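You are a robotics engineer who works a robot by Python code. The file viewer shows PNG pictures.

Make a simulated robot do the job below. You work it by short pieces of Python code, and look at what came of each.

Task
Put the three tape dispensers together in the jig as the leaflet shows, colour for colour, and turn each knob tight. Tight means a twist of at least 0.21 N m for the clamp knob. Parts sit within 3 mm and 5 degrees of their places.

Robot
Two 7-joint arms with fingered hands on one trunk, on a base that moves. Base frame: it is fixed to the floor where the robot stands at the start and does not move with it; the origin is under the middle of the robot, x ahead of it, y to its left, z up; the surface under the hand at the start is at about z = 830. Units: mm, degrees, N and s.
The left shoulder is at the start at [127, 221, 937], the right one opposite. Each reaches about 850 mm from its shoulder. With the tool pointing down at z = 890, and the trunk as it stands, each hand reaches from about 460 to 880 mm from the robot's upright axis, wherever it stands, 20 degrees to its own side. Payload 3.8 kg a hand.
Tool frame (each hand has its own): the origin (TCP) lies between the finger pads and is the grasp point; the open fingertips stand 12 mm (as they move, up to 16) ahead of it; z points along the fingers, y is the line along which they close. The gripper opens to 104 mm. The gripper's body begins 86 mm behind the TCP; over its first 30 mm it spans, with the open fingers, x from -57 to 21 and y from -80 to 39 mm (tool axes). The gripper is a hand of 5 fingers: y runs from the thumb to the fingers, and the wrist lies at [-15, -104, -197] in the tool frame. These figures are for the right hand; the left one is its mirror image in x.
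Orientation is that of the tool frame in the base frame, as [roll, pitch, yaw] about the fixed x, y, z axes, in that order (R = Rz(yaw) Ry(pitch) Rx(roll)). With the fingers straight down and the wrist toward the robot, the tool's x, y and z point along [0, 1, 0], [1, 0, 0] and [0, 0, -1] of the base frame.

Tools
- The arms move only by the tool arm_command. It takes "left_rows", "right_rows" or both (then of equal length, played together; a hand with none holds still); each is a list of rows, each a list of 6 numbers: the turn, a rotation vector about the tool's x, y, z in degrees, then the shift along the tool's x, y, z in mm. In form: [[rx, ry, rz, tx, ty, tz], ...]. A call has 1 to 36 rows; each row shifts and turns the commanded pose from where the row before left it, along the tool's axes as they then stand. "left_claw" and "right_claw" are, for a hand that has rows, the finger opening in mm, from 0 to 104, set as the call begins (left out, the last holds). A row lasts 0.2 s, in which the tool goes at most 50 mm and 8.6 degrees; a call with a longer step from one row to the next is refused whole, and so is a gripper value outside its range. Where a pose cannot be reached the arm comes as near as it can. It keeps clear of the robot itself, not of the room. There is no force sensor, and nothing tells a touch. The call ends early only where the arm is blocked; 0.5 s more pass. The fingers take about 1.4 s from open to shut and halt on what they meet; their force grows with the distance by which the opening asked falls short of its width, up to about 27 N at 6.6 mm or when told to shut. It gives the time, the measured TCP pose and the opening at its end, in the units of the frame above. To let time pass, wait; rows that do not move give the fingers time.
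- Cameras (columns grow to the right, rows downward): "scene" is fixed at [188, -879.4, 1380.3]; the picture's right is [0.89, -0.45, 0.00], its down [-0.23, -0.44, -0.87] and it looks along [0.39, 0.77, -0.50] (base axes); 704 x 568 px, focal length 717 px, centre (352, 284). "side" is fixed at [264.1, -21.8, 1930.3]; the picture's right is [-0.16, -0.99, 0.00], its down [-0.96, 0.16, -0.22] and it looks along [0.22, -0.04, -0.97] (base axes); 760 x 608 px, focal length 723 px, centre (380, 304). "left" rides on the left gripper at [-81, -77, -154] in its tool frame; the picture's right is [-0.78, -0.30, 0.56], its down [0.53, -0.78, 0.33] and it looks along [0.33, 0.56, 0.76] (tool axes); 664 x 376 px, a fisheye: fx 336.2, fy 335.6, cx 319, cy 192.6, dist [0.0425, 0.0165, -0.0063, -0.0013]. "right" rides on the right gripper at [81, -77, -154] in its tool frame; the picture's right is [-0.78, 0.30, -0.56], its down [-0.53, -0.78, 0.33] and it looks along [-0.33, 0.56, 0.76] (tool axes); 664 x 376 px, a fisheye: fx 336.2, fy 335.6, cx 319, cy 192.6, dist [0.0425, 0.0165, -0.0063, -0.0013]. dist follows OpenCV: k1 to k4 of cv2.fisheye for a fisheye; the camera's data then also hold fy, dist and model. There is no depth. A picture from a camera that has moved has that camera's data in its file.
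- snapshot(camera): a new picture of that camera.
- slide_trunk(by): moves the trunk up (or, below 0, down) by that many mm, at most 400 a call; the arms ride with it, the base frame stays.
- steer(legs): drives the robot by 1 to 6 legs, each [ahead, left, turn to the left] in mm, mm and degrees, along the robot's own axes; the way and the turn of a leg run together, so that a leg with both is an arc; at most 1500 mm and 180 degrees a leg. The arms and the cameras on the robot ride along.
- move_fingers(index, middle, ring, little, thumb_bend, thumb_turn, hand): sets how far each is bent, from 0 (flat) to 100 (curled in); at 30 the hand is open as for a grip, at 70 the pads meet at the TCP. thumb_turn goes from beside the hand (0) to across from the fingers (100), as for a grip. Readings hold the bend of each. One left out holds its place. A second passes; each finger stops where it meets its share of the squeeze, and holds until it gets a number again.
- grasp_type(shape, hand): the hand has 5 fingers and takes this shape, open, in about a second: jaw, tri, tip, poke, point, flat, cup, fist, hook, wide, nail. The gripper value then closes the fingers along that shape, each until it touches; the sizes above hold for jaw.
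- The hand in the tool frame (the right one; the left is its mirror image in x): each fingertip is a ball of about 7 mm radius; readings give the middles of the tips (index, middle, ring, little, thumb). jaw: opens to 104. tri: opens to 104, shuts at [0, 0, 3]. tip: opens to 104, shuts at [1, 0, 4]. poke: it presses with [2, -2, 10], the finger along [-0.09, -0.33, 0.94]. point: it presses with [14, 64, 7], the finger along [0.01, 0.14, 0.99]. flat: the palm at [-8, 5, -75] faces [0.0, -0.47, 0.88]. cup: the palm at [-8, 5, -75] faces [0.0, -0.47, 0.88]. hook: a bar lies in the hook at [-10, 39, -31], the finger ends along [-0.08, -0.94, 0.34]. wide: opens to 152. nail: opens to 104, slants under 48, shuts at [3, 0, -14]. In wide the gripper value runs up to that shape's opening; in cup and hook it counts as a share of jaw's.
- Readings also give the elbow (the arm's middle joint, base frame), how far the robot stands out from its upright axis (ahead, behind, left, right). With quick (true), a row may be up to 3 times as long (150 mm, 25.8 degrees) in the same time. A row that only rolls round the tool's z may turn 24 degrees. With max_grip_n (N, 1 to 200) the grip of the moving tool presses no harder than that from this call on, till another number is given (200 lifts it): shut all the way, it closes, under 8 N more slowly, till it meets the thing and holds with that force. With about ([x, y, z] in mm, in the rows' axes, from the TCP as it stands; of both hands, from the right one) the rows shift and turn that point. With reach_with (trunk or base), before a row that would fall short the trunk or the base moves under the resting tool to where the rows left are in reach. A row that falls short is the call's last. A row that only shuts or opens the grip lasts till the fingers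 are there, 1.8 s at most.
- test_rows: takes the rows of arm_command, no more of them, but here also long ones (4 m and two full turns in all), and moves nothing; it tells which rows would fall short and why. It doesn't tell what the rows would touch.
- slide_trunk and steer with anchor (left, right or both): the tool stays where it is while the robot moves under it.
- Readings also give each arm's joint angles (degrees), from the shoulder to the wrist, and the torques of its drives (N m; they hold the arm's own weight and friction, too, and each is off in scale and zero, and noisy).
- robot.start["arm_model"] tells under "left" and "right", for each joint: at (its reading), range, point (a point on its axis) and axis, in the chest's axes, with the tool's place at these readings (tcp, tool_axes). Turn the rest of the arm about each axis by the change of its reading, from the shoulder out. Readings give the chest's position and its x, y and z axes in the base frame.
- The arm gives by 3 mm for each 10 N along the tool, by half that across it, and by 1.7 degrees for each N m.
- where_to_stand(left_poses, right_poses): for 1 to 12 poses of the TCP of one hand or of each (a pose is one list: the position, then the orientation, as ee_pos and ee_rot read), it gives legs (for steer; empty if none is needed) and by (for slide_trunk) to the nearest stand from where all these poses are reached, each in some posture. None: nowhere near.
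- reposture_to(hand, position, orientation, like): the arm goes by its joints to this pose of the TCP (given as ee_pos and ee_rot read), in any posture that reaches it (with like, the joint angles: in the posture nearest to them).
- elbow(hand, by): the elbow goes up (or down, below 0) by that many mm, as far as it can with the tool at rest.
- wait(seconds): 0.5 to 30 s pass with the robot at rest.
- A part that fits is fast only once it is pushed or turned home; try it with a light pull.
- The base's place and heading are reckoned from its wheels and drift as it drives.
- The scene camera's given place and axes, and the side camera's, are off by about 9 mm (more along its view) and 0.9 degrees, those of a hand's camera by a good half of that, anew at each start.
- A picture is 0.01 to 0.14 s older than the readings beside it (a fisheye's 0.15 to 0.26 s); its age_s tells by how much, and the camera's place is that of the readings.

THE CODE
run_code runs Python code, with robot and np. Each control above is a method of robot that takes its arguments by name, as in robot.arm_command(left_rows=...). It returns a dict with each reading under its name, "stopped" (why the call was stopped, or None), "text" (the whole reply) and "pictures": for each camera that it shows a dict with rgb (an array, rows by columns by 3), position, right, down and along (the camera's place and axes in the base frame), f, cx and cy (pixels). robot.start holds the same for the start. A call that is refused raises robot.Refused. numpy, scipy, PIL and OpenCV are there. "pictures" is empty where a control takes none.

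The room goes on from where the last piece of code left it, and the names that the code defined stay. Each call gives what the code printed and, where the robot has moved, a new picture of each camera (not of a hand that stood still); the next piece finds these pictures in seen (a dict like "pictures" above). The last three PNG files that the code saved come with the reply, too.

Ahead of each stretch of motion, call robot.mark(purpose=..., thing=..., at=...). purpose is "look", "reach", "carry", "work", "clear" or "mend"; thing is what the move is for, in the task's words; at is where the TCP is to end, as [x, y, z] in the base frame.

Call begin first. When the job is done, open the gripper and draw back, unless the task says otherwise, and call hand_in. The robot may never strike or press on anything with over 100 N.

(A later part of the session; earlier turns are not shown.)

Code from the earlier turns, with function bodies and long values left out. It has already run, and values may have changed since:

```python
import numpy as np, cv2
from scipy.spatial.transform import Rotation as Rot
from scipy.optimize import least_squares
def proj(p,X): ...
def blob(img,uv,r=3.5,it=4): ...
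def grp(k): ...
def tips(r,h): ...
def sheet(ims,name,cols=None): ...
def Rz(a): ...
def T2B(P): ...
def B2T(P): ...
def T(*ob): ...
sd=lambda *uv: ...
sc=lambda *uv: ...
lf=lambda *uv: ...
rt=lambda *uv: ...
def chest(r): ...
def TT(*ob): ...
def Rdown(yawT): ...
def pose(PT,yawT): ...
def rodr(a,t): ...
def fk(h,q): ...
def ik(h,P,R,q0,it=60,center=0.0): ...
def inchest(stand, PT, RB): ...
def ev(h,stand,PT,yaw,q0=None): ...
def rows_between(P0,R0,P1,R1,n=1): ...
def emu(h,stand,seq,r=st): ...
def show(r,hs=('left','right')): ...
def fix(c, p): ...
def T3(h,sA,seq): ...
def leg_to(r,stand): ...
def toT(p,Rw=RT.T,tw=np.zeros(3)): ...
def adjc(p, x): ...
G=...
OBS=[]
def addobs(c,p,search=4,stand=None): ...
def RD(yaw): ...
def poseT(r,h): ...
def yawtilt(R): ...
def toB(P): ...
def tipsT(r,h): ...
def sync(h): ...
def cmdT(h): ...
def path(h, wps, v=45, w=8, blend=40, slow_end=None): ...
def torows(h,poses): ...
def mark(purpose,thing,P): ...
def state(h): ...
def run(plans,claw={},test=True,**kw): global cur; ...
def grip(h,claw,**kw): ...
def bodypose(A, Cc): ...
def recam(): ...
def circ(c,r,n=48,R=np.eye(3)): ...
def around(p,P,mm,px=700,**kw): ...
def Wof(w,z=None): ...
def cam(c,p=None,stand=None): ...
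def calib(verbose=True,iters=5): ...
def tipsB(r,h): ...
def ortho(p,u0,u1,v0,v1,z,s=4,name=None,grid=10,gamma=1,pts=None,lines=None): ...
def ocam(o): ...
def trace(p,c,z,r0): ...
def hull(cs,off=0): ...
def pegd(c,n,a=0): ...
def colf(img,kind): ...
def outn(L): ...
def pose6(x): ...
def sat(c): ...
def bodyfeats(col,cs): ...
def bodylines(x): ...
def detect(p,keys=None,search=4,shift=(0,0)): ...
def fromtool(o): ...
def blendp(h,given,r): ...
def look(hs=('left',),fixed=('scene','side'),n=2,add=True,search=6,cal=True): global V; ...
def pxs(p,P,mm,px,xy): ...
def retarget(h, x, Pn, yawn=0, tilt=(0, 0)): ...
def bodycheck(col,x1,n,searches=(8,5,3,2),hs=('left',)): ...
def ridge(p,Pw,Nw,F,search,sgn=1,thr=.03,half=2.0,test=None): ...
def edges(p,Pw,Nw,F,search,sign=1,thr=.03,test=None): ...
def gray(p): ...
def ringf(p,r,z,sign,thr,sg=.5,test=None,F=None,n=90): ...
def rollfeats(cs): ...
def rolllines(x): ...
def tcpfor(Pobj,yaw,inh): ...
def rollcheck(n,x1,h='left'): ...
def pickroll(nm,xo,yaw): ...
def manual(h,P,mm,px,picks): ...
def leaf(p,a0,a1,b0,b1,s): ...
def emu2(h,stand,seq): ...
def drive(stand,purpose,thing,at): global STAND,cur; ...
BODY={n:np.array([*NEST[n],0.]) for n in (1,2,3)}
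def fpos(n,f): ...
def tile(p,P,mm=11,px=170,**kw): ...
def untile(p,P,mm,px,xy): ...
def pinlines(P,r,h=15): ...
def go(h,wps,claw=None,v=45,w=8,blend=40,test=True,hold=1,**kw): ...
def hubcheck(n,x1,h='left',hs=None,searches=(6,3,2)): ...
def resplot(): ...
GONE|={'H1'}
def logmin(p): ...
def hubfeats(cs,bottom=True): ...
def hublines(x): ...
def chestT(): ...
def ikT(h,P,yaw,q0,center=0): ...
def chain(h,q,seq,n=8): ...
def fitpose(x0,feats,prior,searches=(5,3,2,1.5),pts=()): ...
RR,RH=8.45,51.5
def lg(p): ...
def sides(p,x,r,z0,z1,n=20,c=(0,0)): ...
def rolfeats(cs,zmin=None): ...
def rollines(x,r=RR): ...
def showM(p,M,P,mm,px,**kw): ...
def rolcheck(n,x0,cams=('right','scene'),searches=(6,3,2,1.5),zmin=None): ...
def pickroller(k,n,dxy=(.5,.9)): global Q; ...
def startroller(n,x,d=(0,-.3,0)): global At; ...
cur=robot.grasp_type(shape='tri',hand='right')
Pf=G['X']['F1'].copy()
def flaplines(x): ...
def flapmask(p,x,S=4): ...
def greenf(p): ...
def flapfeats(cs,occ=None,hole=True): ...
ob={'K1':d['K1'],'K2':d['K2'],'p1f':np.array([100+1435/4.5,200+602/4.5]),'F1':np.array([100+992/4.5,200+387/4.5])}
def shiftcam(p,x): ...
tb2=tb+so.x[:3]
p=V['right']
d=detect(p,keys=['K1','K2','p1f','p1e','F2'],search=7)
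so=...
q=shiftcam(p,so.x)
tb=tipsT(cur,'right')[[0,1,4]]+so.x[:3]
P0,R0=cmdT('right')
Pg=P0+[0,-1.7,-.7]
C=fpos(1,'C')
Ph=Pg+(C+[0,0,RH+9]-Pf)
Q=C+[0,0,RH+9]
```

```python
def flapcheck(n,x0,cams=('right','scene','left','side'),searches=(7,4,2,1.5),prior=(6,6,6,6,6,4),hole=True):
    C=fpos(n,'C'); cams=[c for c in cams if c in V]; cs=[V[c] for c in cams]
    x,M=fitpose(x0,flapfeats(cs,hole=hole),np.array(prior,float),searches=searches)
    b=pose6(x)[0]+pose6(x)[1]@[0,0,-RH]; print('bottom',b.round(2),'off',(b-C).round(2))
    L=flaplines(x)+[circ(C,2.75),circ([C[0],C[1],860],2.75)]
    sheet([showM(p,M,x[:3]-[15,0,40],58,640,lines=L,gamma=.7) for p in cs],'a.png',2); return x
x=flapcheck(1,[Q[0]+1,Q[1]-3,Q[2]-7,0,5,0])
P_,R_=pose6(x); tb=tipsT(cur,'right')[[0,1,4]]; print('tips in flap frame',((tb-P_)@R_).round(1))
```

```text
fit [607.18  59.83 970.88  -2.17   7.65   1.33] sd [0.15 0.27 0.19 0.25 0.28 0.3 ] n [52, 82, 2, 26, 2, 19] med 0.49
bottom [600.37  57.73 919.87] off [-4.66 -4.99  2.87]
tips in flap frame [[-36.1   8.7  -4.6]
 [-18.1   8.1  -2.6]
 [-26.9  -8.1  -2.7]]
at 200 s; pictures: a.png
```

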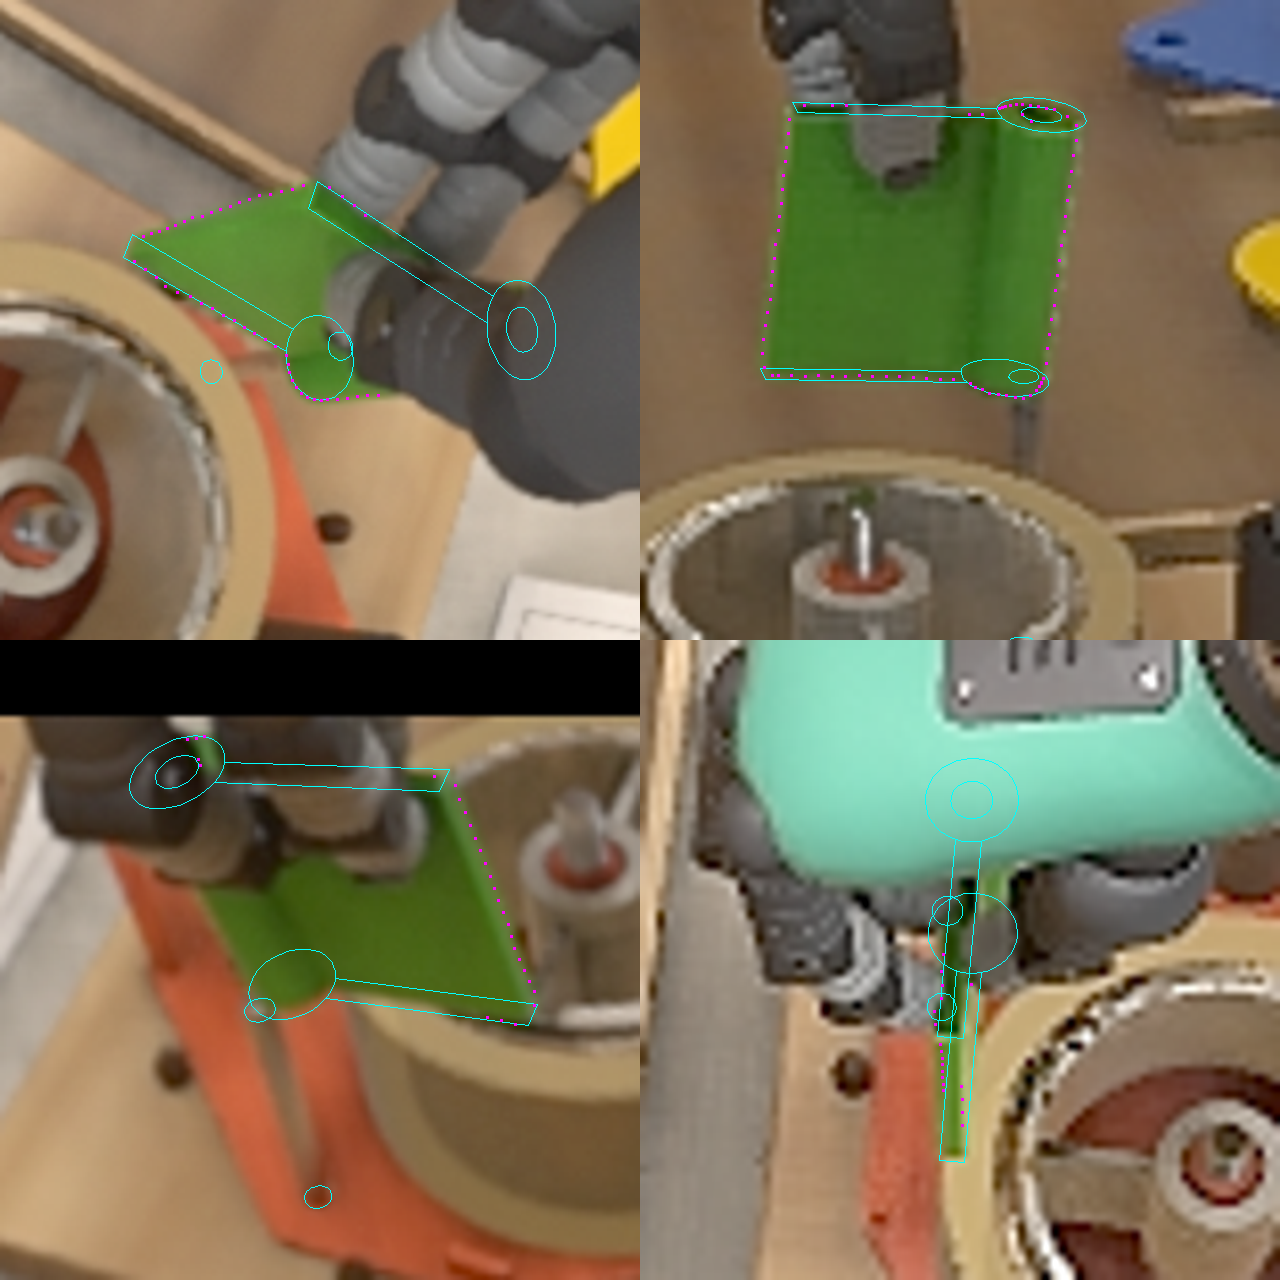

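```python
Ct=C+[-.2,-.2,0]
w1=retarget('right',x,Ct+[0,0,RH+3.5],yawn=0)
go('right',[w1],v=6,w=4,hold=2)
look(('right','left'))
x=flapcheck(1,[*(Ct+[0,0,RH+3.5]),0,0,0],searches=(5,3,2,1.5))
P_,R_=pose6(x); tb=tipsT(cur,'right')[[0,1,4]]; print('tips in flap frame',((tb-P_)@R_).round(1))
```

```text
6 rows right P [576.5  63.6 974.1] yaw/tilt [88.66  7.64  2.18] meas-cmd [-0.41  0.21  1.36] [ 0.04 -0.   -0.17] gap 1.8 elb [ 360. -294. 1075.] q [105.  16. -74.  70. 102. -69. -37.] t 201.9
obs right 5 median px err [0.49 2.82]
obs left 10 median px err [0.67 0.38]
rms 1.01 E [-1.12  5.51  5.63 -0.59  0.08 -0.35] [-0.46 -2.03  0.69  0.48  0.3  -0.14] z 5.65 W [ 0.29 -1.99  0.07] sd 1.0619006604677612 [0.44 0.7  0.07] last n [-0.3  -0.15 -0.52  0.01 -0.08 -0.05]
fit [603.89  62.5  972.51   0.07   0.47  -0.17] sd [0.16 0.22 0.18 0.24 0.32 0.26] n [53, 88, 4, 23, 12, 6] med 0.52
bottom [603.47  62.57 921.01] off [-1.55 -0.16  4.01]
tips in flap frame [[-36.4   7.6  -3.8]
 [-18.4   7.2  -1.8]
 [-27.2  -9.   -1.9]]
at 202 s; pictures: scene, right, side, a.png
```

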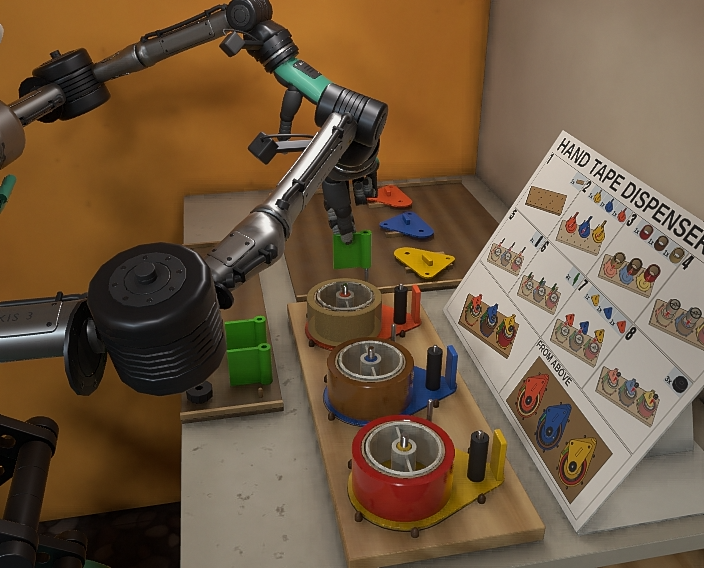

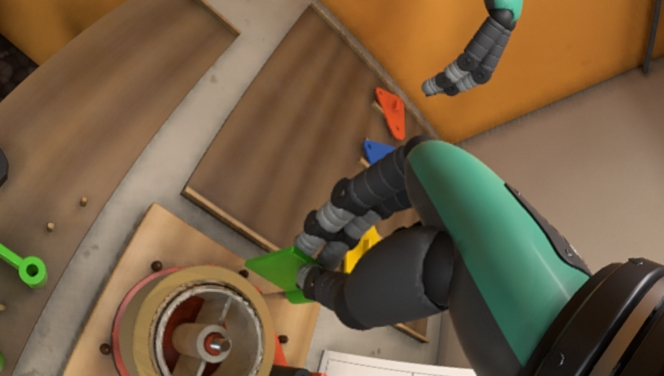

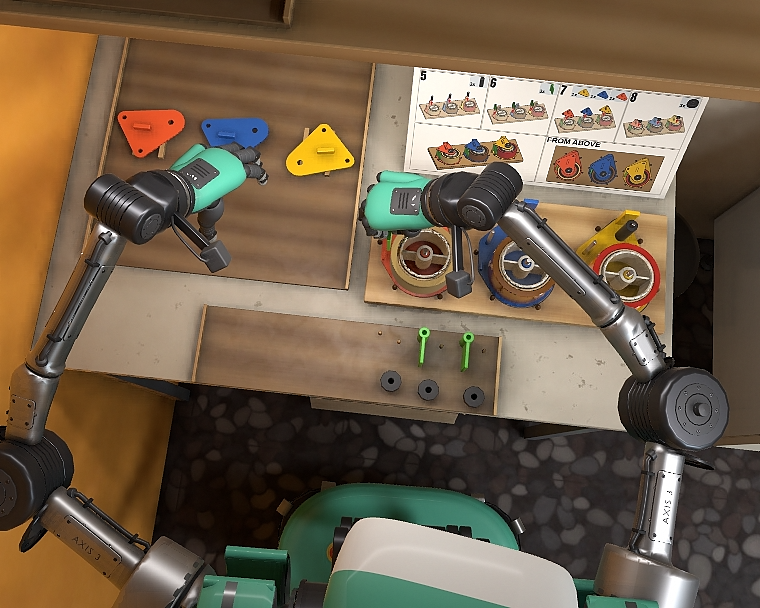

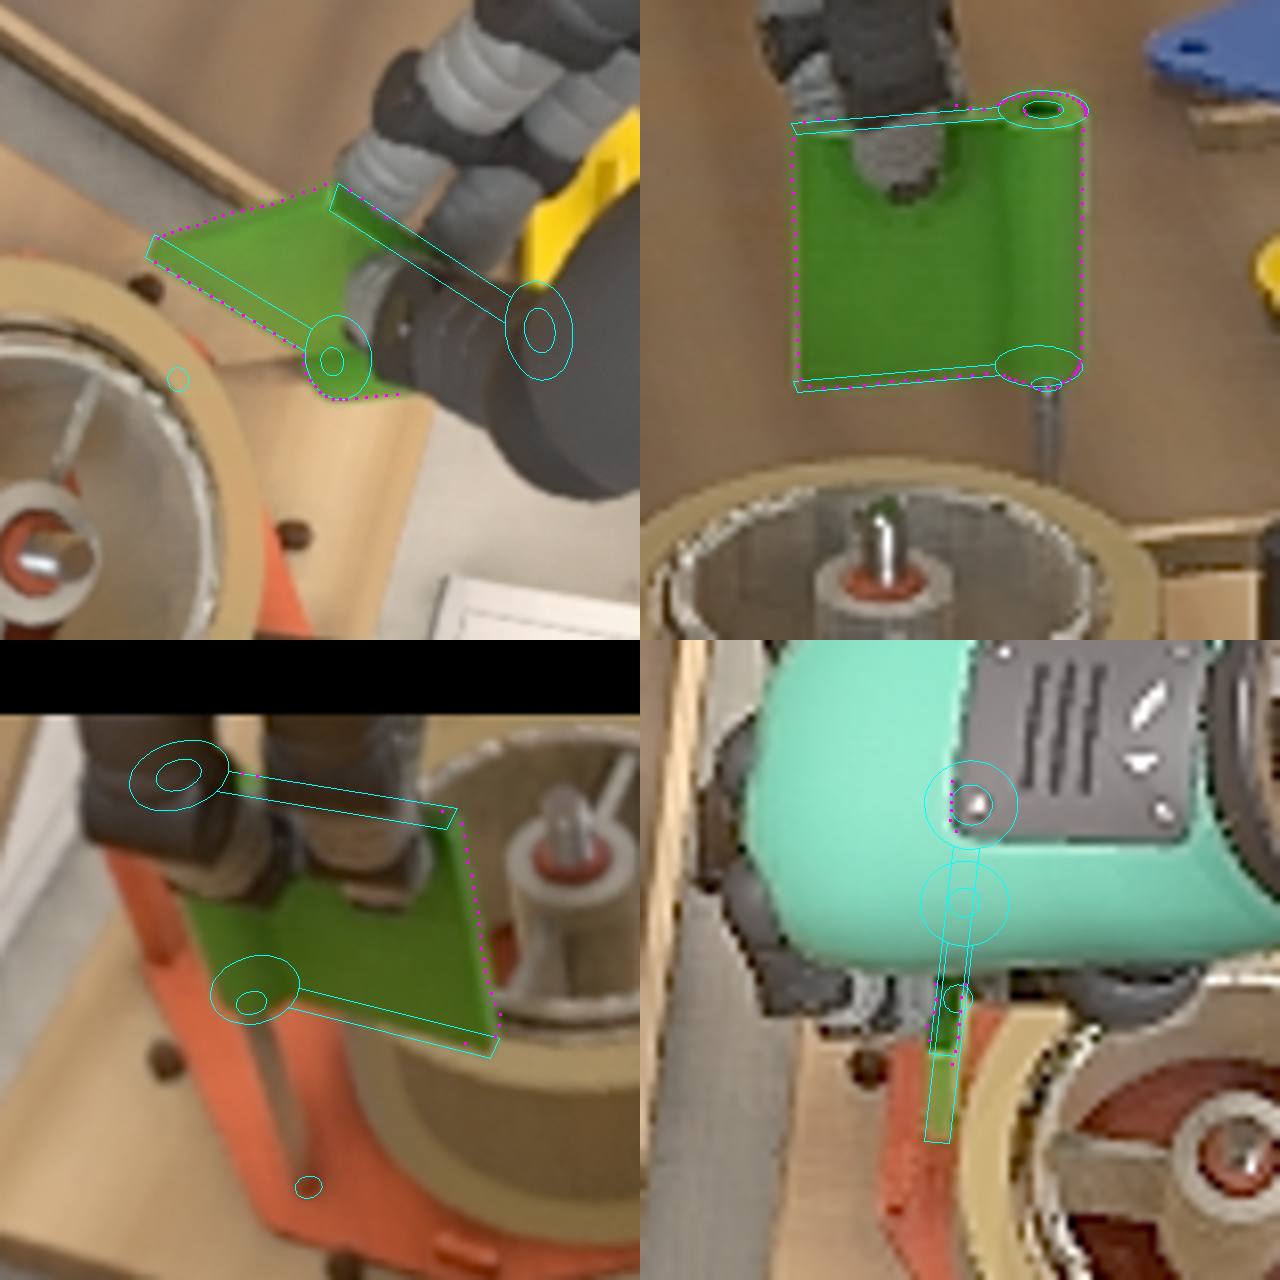

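```python
P0,R0=cmdT('right'); P1=P0+[1.4,0,-1]
go('right',[(P1,R0),(P1+[0,0,-10],R0)],v=[2,4.5],blend=.5,hold=2)
look(('right','left'))
x=flapcheck(1,x+[1.4,0,-11,0,0,0],searches=(4,2,1.5))
```

```text
7 rows right P [577.2  63.6 961.5] yaw/tilt [88.66  7.64  2.18] meas-cmd [-0.93  0.05 -0.34] [ 0.04 -0.   -0.17] gap 1.6 elb [ 359. -293. 1069.] q [104.  16. -74.  70. 101. -68. -37.] t 203.5
obs right 4 median px err [-1.37  1.61]
obs left 10 median px err [0.6  0.38]
rms 1.0 E [-1.04  5.47  5.69 -0.58  0.08 -0.35] [-0.42 -1.93  0.82  0.49  0.3  -0.13] z 5.74 W [ 0.26 -1.9   0.08] sd 1.0589298978165378 [0.42 0.69 0.07] last n [-0.45 -0.06 -0.38  0.03 -0.05 -0.03]
fit [605.49  62.13 961.81   0.76  -0.65  -0.92] sd [0.18 0.26 0.2  0.28 0.31 0.3 ] n [51, 90, 1, 23, 11, 4] med 0.52
bottom [606.09  62.81 910.32] off [ 1.06  0.09 -6.68]
at 204 s; pictures: scene, right, side, a.png
```

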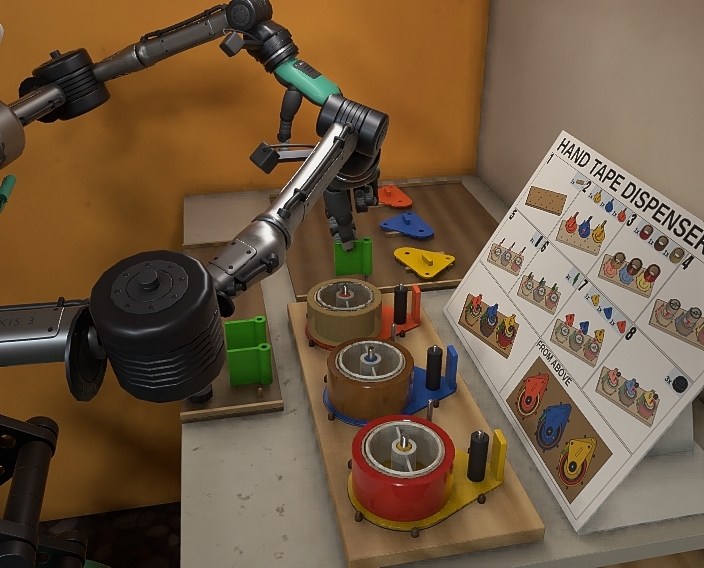

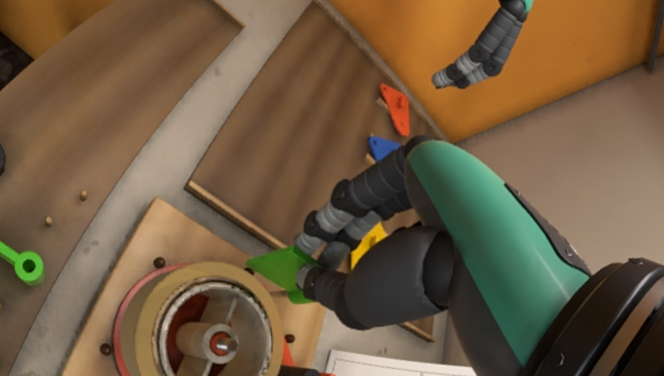

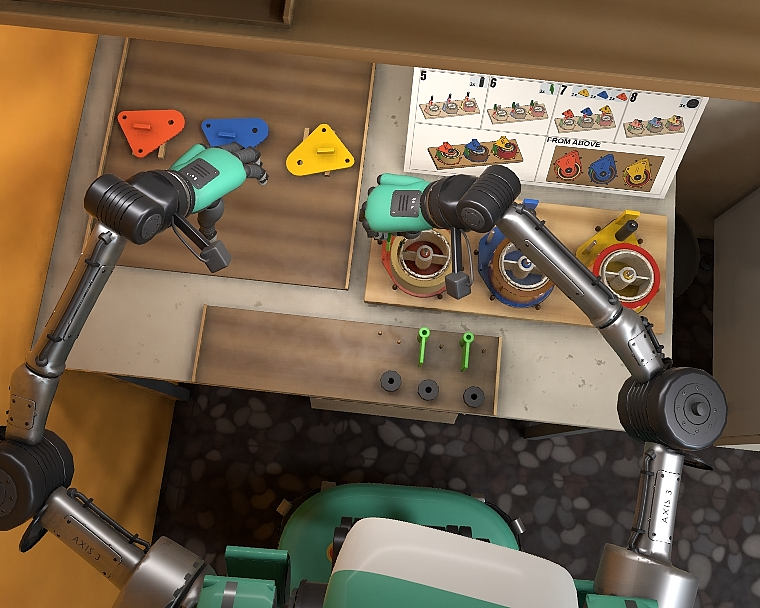

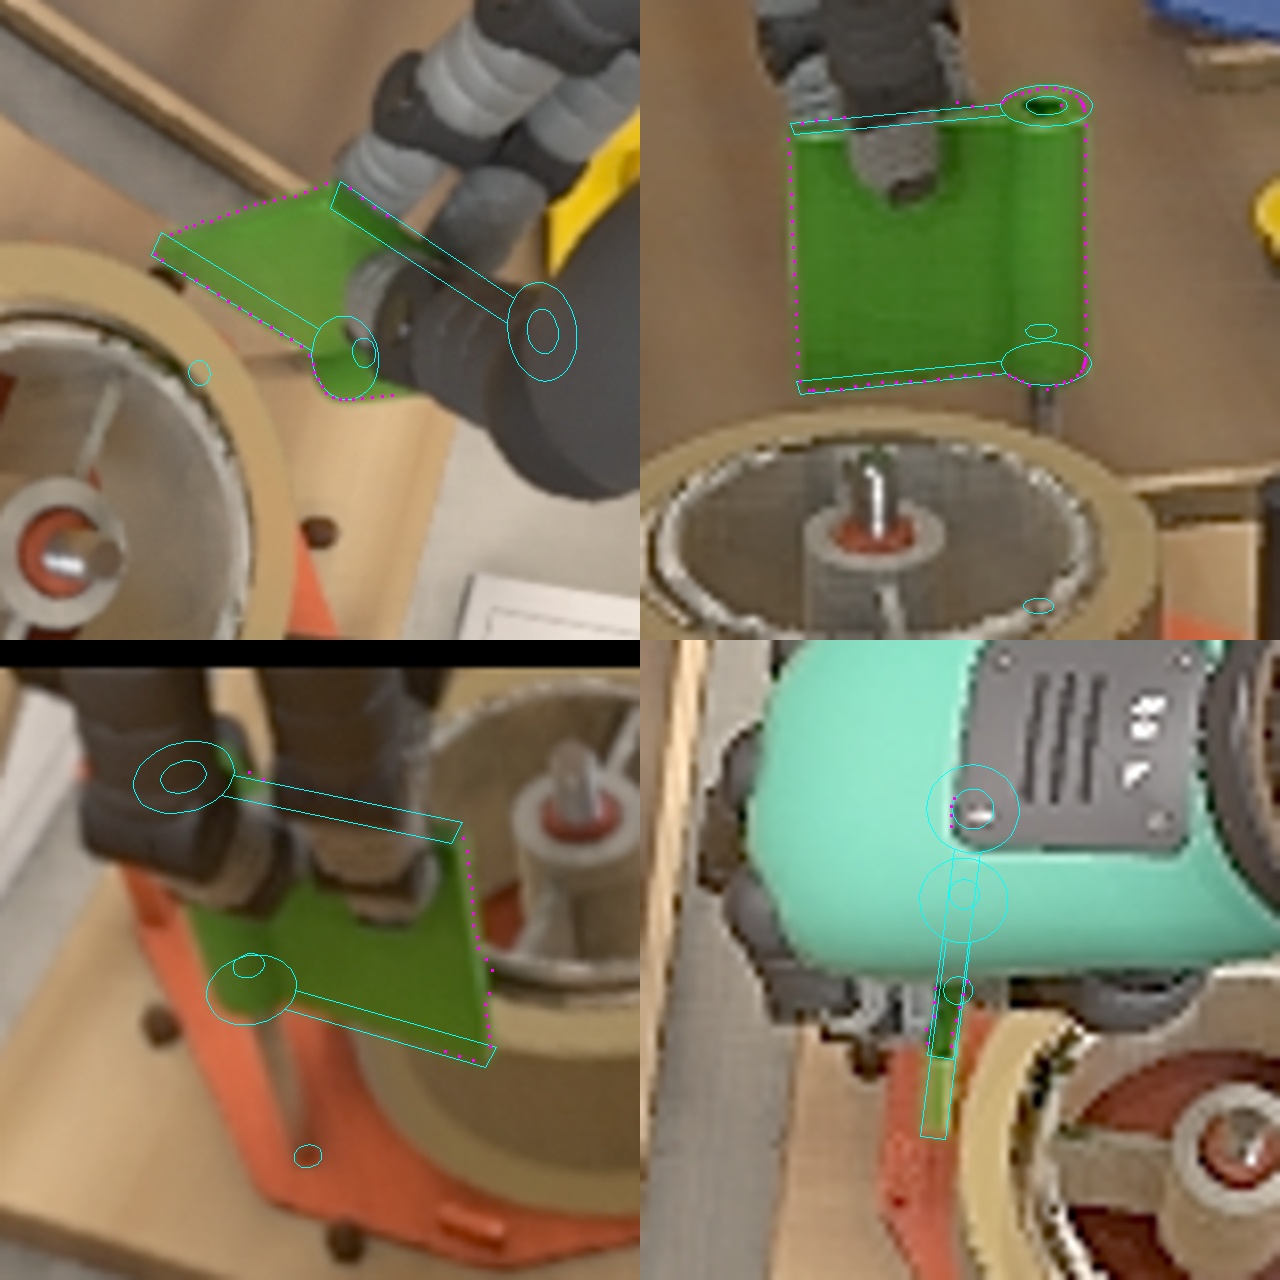

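```python
P0,R0=cmdT('right'); Pl=P0+[-.4,0,920-x[2]]
go('right',[(Pl,R0)],v=12,hold=0)
mark('clear','flap',Pl+[0,0,45])
run({'right':[cmdT('right')]},{'right':15},False)
Pf=G['X']['F2'].copy(); print(Pf); Pg=Pf+[-23.5,-2.4,-5]
mark('reach','flap',Pg)
go('right',[(Pl+[0,0,40],R0),([Pg[0],Pg[1],958],90),(Pg+[0,0,22],90),(Pg,90)],claw=22,v=[28,45,25,12],blend=[18,25,5],hold=2)
look(('right','left'))
def handshift(keys,h='right',search=7):
    p=V[h] if V['o'+h] is None else cam(h,V['raw'+h]); d=detect(p,keys=[k for k in keys if k not in GONE],search=search); print({k:(d[k]-proj(p,G['X'][k])).round(1) for k in d})
    so=least_squares(lambda x:np.concatenate([(proj(shiftcam(p,x),G['X'][k])-d[k])/.5 for k in d]+[x/[3,3,2,.3,.3,.3]]),np.zeros(6),loss='soft_l1'); print('shift',so.x.round(2),so.fun.round(1))
    return shiftcam(p,so.x),so.x[:3]
q,sh=handshift(['K1','K2','K3','p1f','p1e','p1d','F3']); tb=tipsT(cur,'right')[[0,1,4]]+sh; print(tb.round(1))
sheet([around(c_,tb.mean(0),45,600,lines=flaplines([*Pf,0,0,0]),balls=tb,gamma=.7) for c_ in (q,V['scene'],V['side'])],'b.png',3)
C=fpos(1,'C'); x=flapcheck(1,[C[0],C[1],860+RH,0,0,0],cams=('left','scene','side'),searches=(4,2,1.5),hole=False)
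```

```text
5 rows right P [577.5  64.6 920.4] yaw/tilt [88.66  7.64  2.18] meas-cmd [-0.17  0.98  0.37] [ 0.04 -0.   -0.17] gap 1.6 elb [ 357. -298. 1049.] q [100.  17. -76.  72.  98. -65. -38.] t 204.9
1 rows right P [577.7  64.4 920.4] yaw/tilt [88.66  7.64  2.18] meas-cmd [0.01 0.72 0.37] [ 0.04 -0.   -0.17] gap 16.8 elb [ 357. -298. 1049.] q [100.  17. -76.  72.  98. -65. -38.] t 206.4
[449.38  -3.12 893.52]
12 rows right P [424.8  -3.9 889.9] yaw/tilt [89.74  0.3   0.1 ] meas-cmd [-1.05  1.65  1.41] [ 0.1  -0.3  -0.26] gap 21.6 elb [ 313. -407. 1031.] q [ 95.  40. -77. 112.  98. -64. -19.] t 209.2
obs right 4 median px err [-2.66  1.18]
obs left 9 median px err [0.73 0.28]
rms 1.0 E [-1.06  5.53  5.74 -0.58  0.08 -0.36] [-0.65 -1.95  0.81  0.5   0.34 -0.15] z 5.77 W [ 0.26 -1.89  0.07] sd 1.0564938137211293 [0.4  0.67 0.07] last n [-0.25 -0.18 -0.26  0.01 -0.08 -0.01]
{'K1': array([-2.6,  0.8]), 'K2': array([-2.8,  0.9]), 'K3': array([-3.1,  1.3])}
shift [ 1.13  1.21  0.45  0.04 -0.   -0.03] [ 0.2 -0.2 -0.1  0.2  0.  -0.1  0.4  0.4  0.2  0.1 -0.  -0.1]
[[416.6  15.4 886.4]
 [434.   15.6 885.9]
 [425.8 -21.8 887.6]]
fit [603.91  61.48 911.83  -3.46   0.03  -3.1 ] sd [0.23 0.23 0.22 0.43 0.42 0.51] n [53, 37, 50] med 0.32
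bottom [603.71  58.38 860.42] off [ -1.32  -4.35 -56.58]
at 209 s; pictures: scene, right, side, b.png, a.png
```

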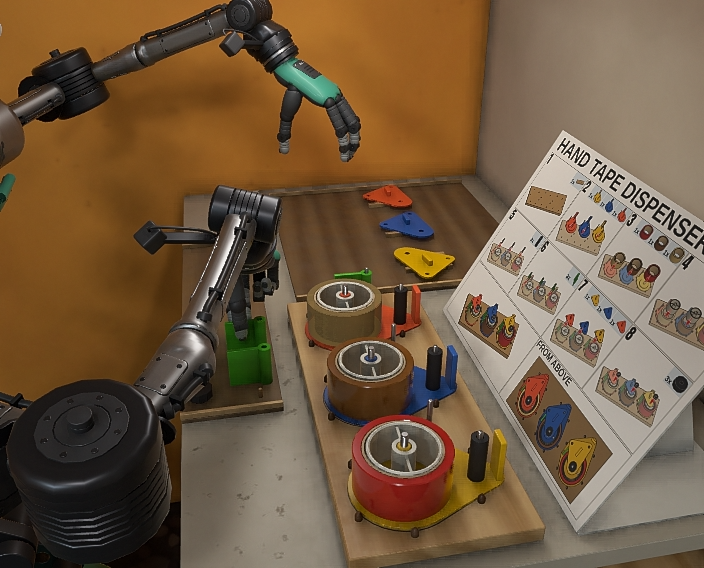

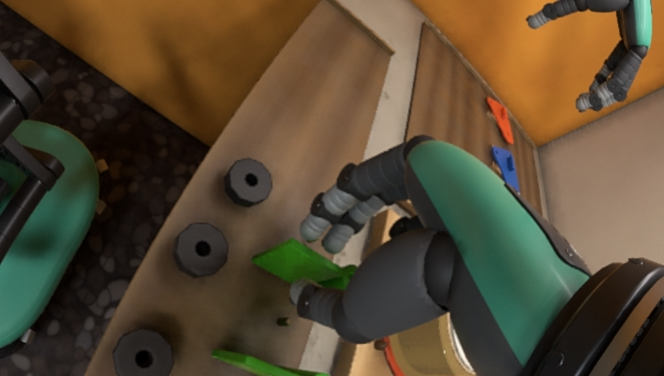

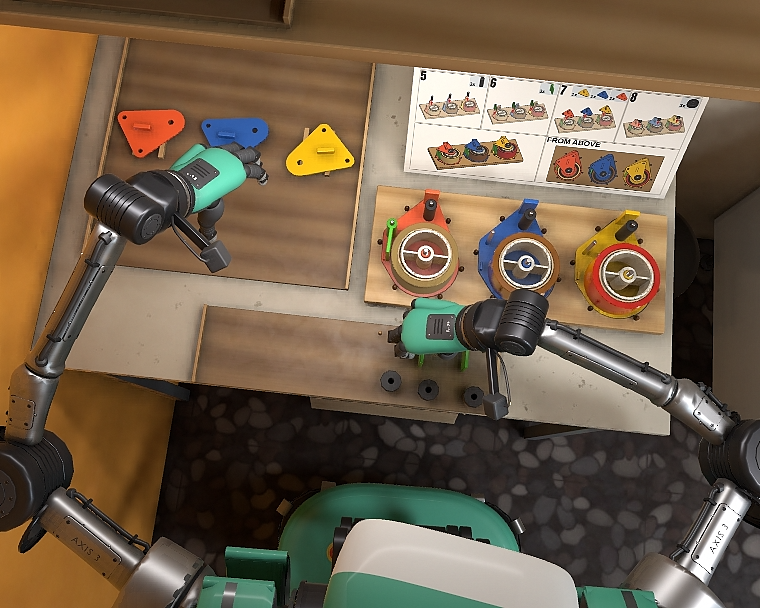

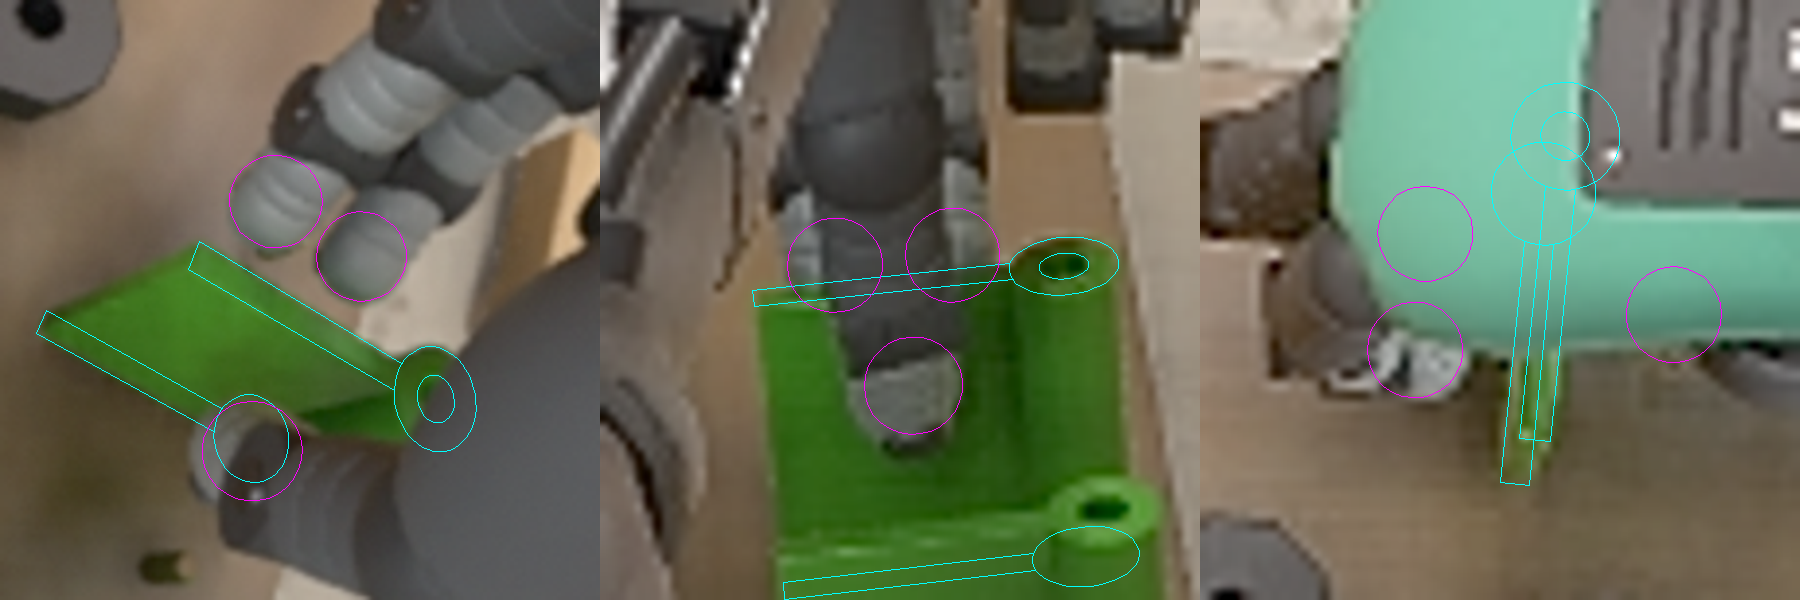

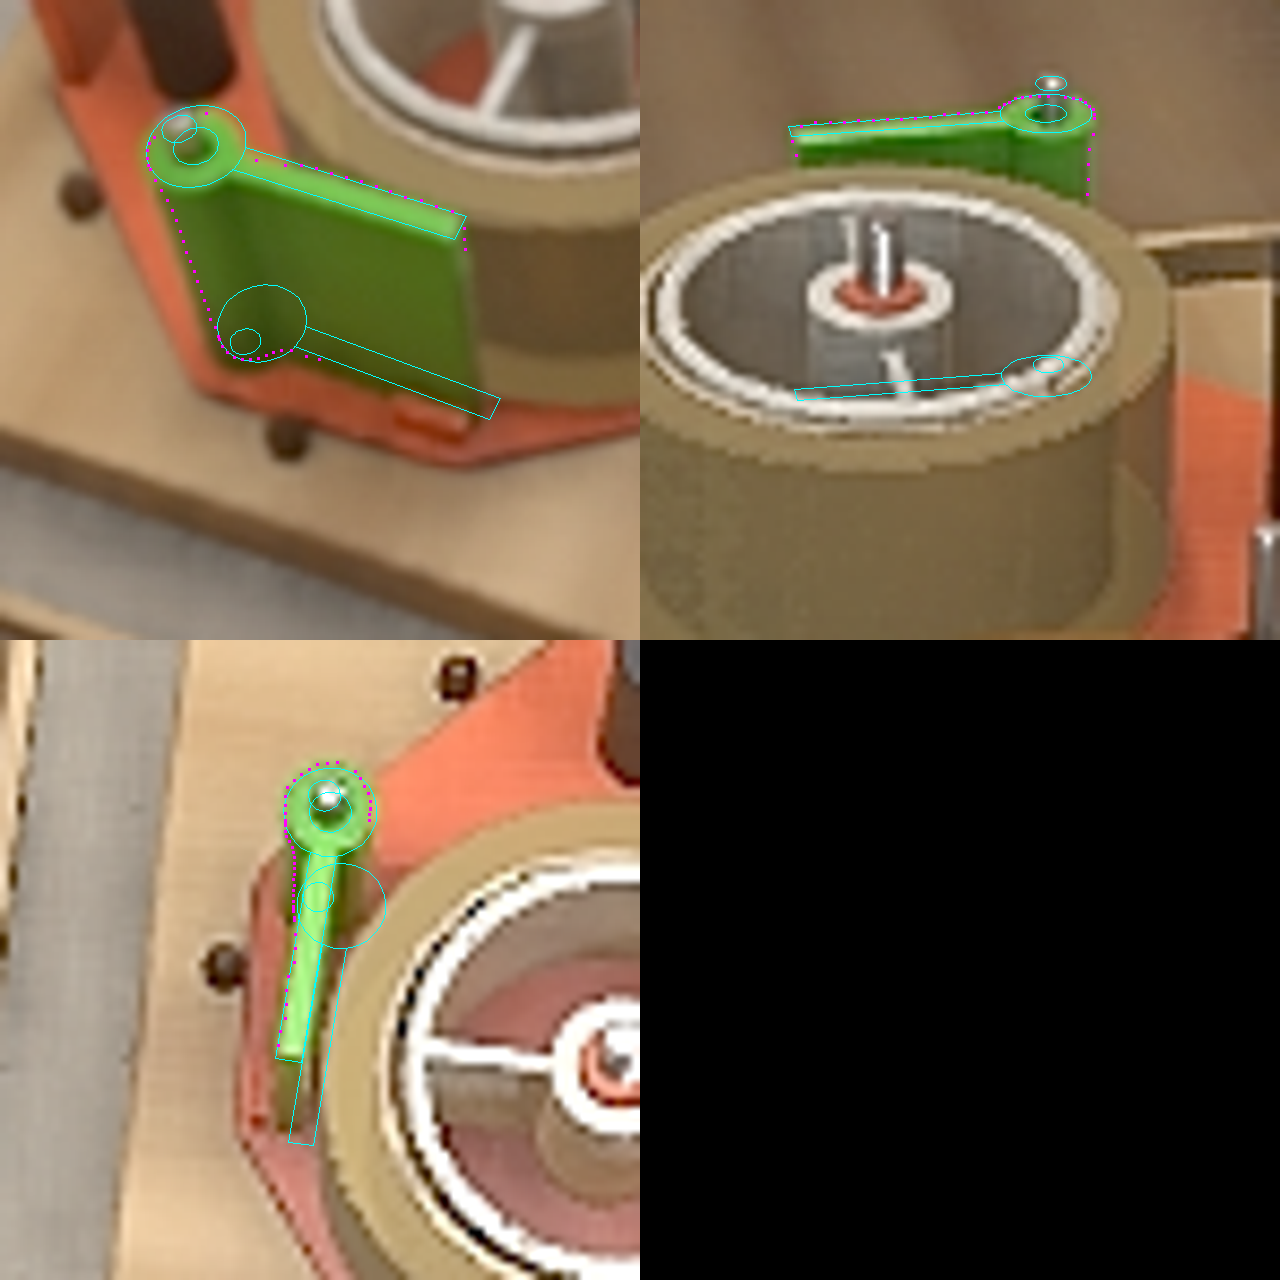

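```python
def carryflap(k,n,dP=(0,0,0)):
    global Q,C
    Pf=G['X'][k].copy(); Pg,R0=cmdT('right')
    grip('right',0,max_grip_n=10); GONE.add(k)
    C=fpos(n,'C'); Ph=Pg+(C+[0,0,RH+11]-Pf)+dP
    mark('carry','flap',Ph-[0,0,57])
    go('right',[(Pg+[0,0,14],90),(Pg+[0,0,104],90),(Ph+[0,0,16],90),(Ph,90)],v=[12,35,45,14],blend=[0,30,12],hold=2)
    look(('right','left')); Q=C+[0,0,RH+11]
    x=flapcheck(n,[Q[0]+1,Q[1]-1,Q[2]-2,0,3,0],cams=('right','scene','side'),hole=False)
    P_,R_=pose6(x); tb=tipsT(cur,'right')[[0,1,4]]; print('tips in flap frame',((tb-P_)@R_).round(1)); return x
x=carryflap('F2',2,(0,2,0))
```

```text
1 rows right P [425.   -5.7 888.6] yaw/tilt [89.74  0.2   0.2 ] meas-cmd [-0.85 -0.16  0.01] [ 0.2  -0.2  -0.26] gap 0.4 elb [ 311. -410. 1034.] q [ 95.  40. -77. 112.  98. -64. -19.] t 210.9
tips [[9.3, 4.7, 4.2], [-7.5, 6.7, 3.7], [-25.3, -7.7, -61.0], [-36.1, -8.9, -67.1], [-0.5, -9.0, 2.7]] bend [70.0, 70.0, 99.0, 100.0, 68.0, 100.0]
12 rows right P [581.5 -88.2 974.3] yaw/tilt [89.74  0.2   0.1 ] meas-cmd [ 0.02 -0.38 -0.25] [ 0.1  -0.2  -0.26] gap 0.4 elb [ 336. -369. 1070.] q [102.  31. -69.  71. 110. -83. -47.] t 213.5
obs right 10 median px err [-0.34  2.14]
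obs left 9 median px err [0.68 0.2 ]
rms 1.0 E [-1.04  5.58  5.82 -0.58  0.07 -0.37] [-0.77 -1.99  0.87  0.52  0.35 -0.15] z 5.84 W [ 0.16 -1.78  0.06] sd 1.0527675824470182 [0.38 0.67 0.06] last n [-0.26  0.06 -0.26  0.03 -0.08 -0.01]
fit [606.11 -85.9  978.75  -1.64   0.8    5.33] sd [0.21 0.27 0.31 0.23 0.41 0.34] n [47, 60, 33] med 0.4
bottom [605.53 -87.44 927.27] off [ 0.57 -0.12 10.27]
tips in flap frame [[-33.5   5.9  -8.9]
 [-16.6   6.2  -8.1]
 [-25.1  -8.8  -7.7]]
at 214 s; pictures: scene, right, side, a.png
```

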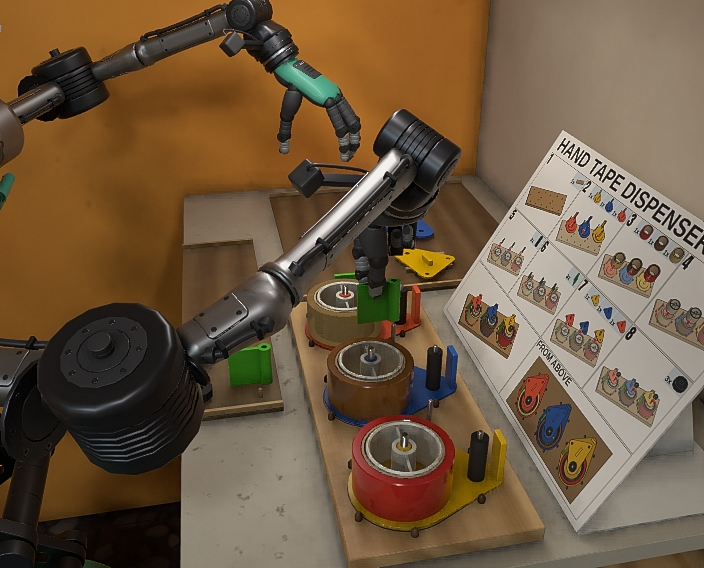

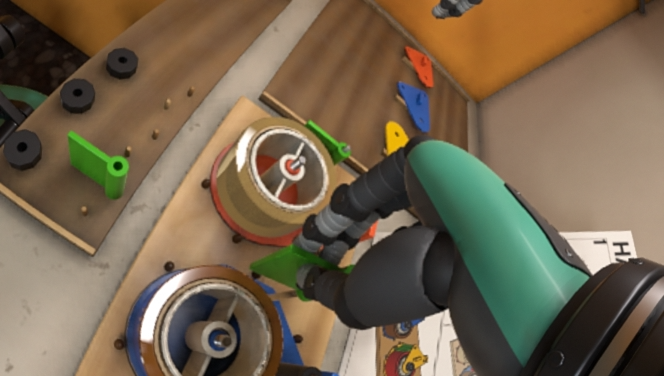

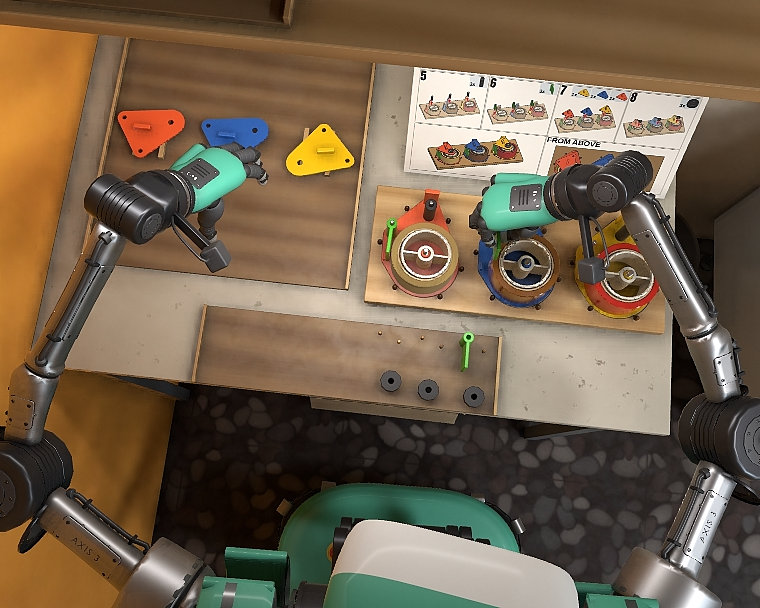

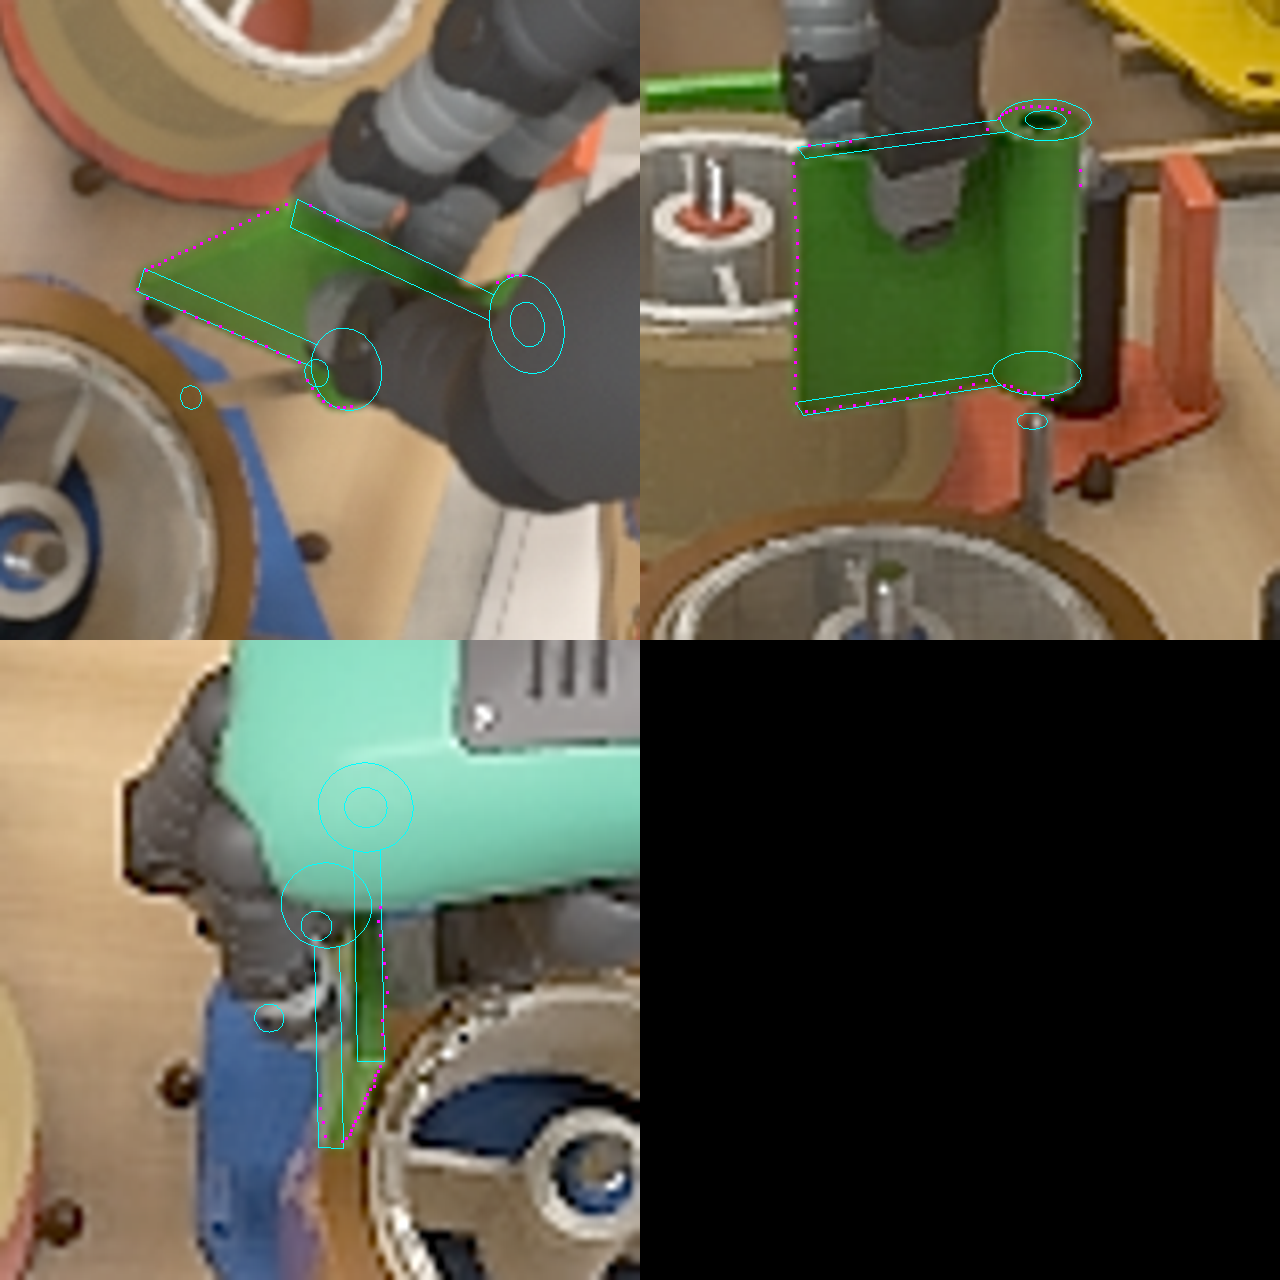

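```python
def startflap(n,x,d=(0,0,0),yaw=.7):
    Ct=fpos(n,'C')+d; yw=BODY[n][2]+yaw
    w1=retarget('right',x,Ct+[0,0,RH+4],yawn=yw); w2=retarget('right',x,Ct+[0,0,RH-6.5],yawn=yw)
    go('right',[w1,w2],v=[4,4.5],w=3,blend=.5,hold=2)
    look(('right',))
    return flapcheck(n,[*(Ct+[0,0,RH-6.5]),0,0,yw],cams=('right','scene','side'),searches=(4,2,1.5),hole=False)
x=startflap(2,x,(.3,-.4,0))
```

```text
7 rows right P [579.3 -87.2 959.1] yaw/tilt [85.25  0.86  1.83] meas-cmd [-1.16  0.29  1.63] [ 0.18 -0.08 -0.12] gap 0.4 elb [ 327. -389. 1057.] q [101.  35. -71.  76. 109. -77. -43.] t 215.0
obs right 9 median px err [-1.92  1.53]
rms 1.0 E [-1.01  5.52  5.85 -0.58  0.07 -0.37] [-0.69 -2.    0.91  0.52  0.36 -0.14] z 5.88 W [ 0.12 -1.67  0.05] sd 1.0491697824174824 [0.37 0.66 0.06] last n [ 0.32 -0.41  0.51  0.12  0.18  0.14]
fit [603.39 -89.14 963.94   2.41  -3.2    0.09] sd [0.28 0.3  0.31 0.32 0.45 0.38] n [39, 60, 22] med 0.4
bottom [606.25 -86.97 912.56] off [ 1.29  0.35 -4.44]
at 215 s; pictures: scene, right, side, a.png
```

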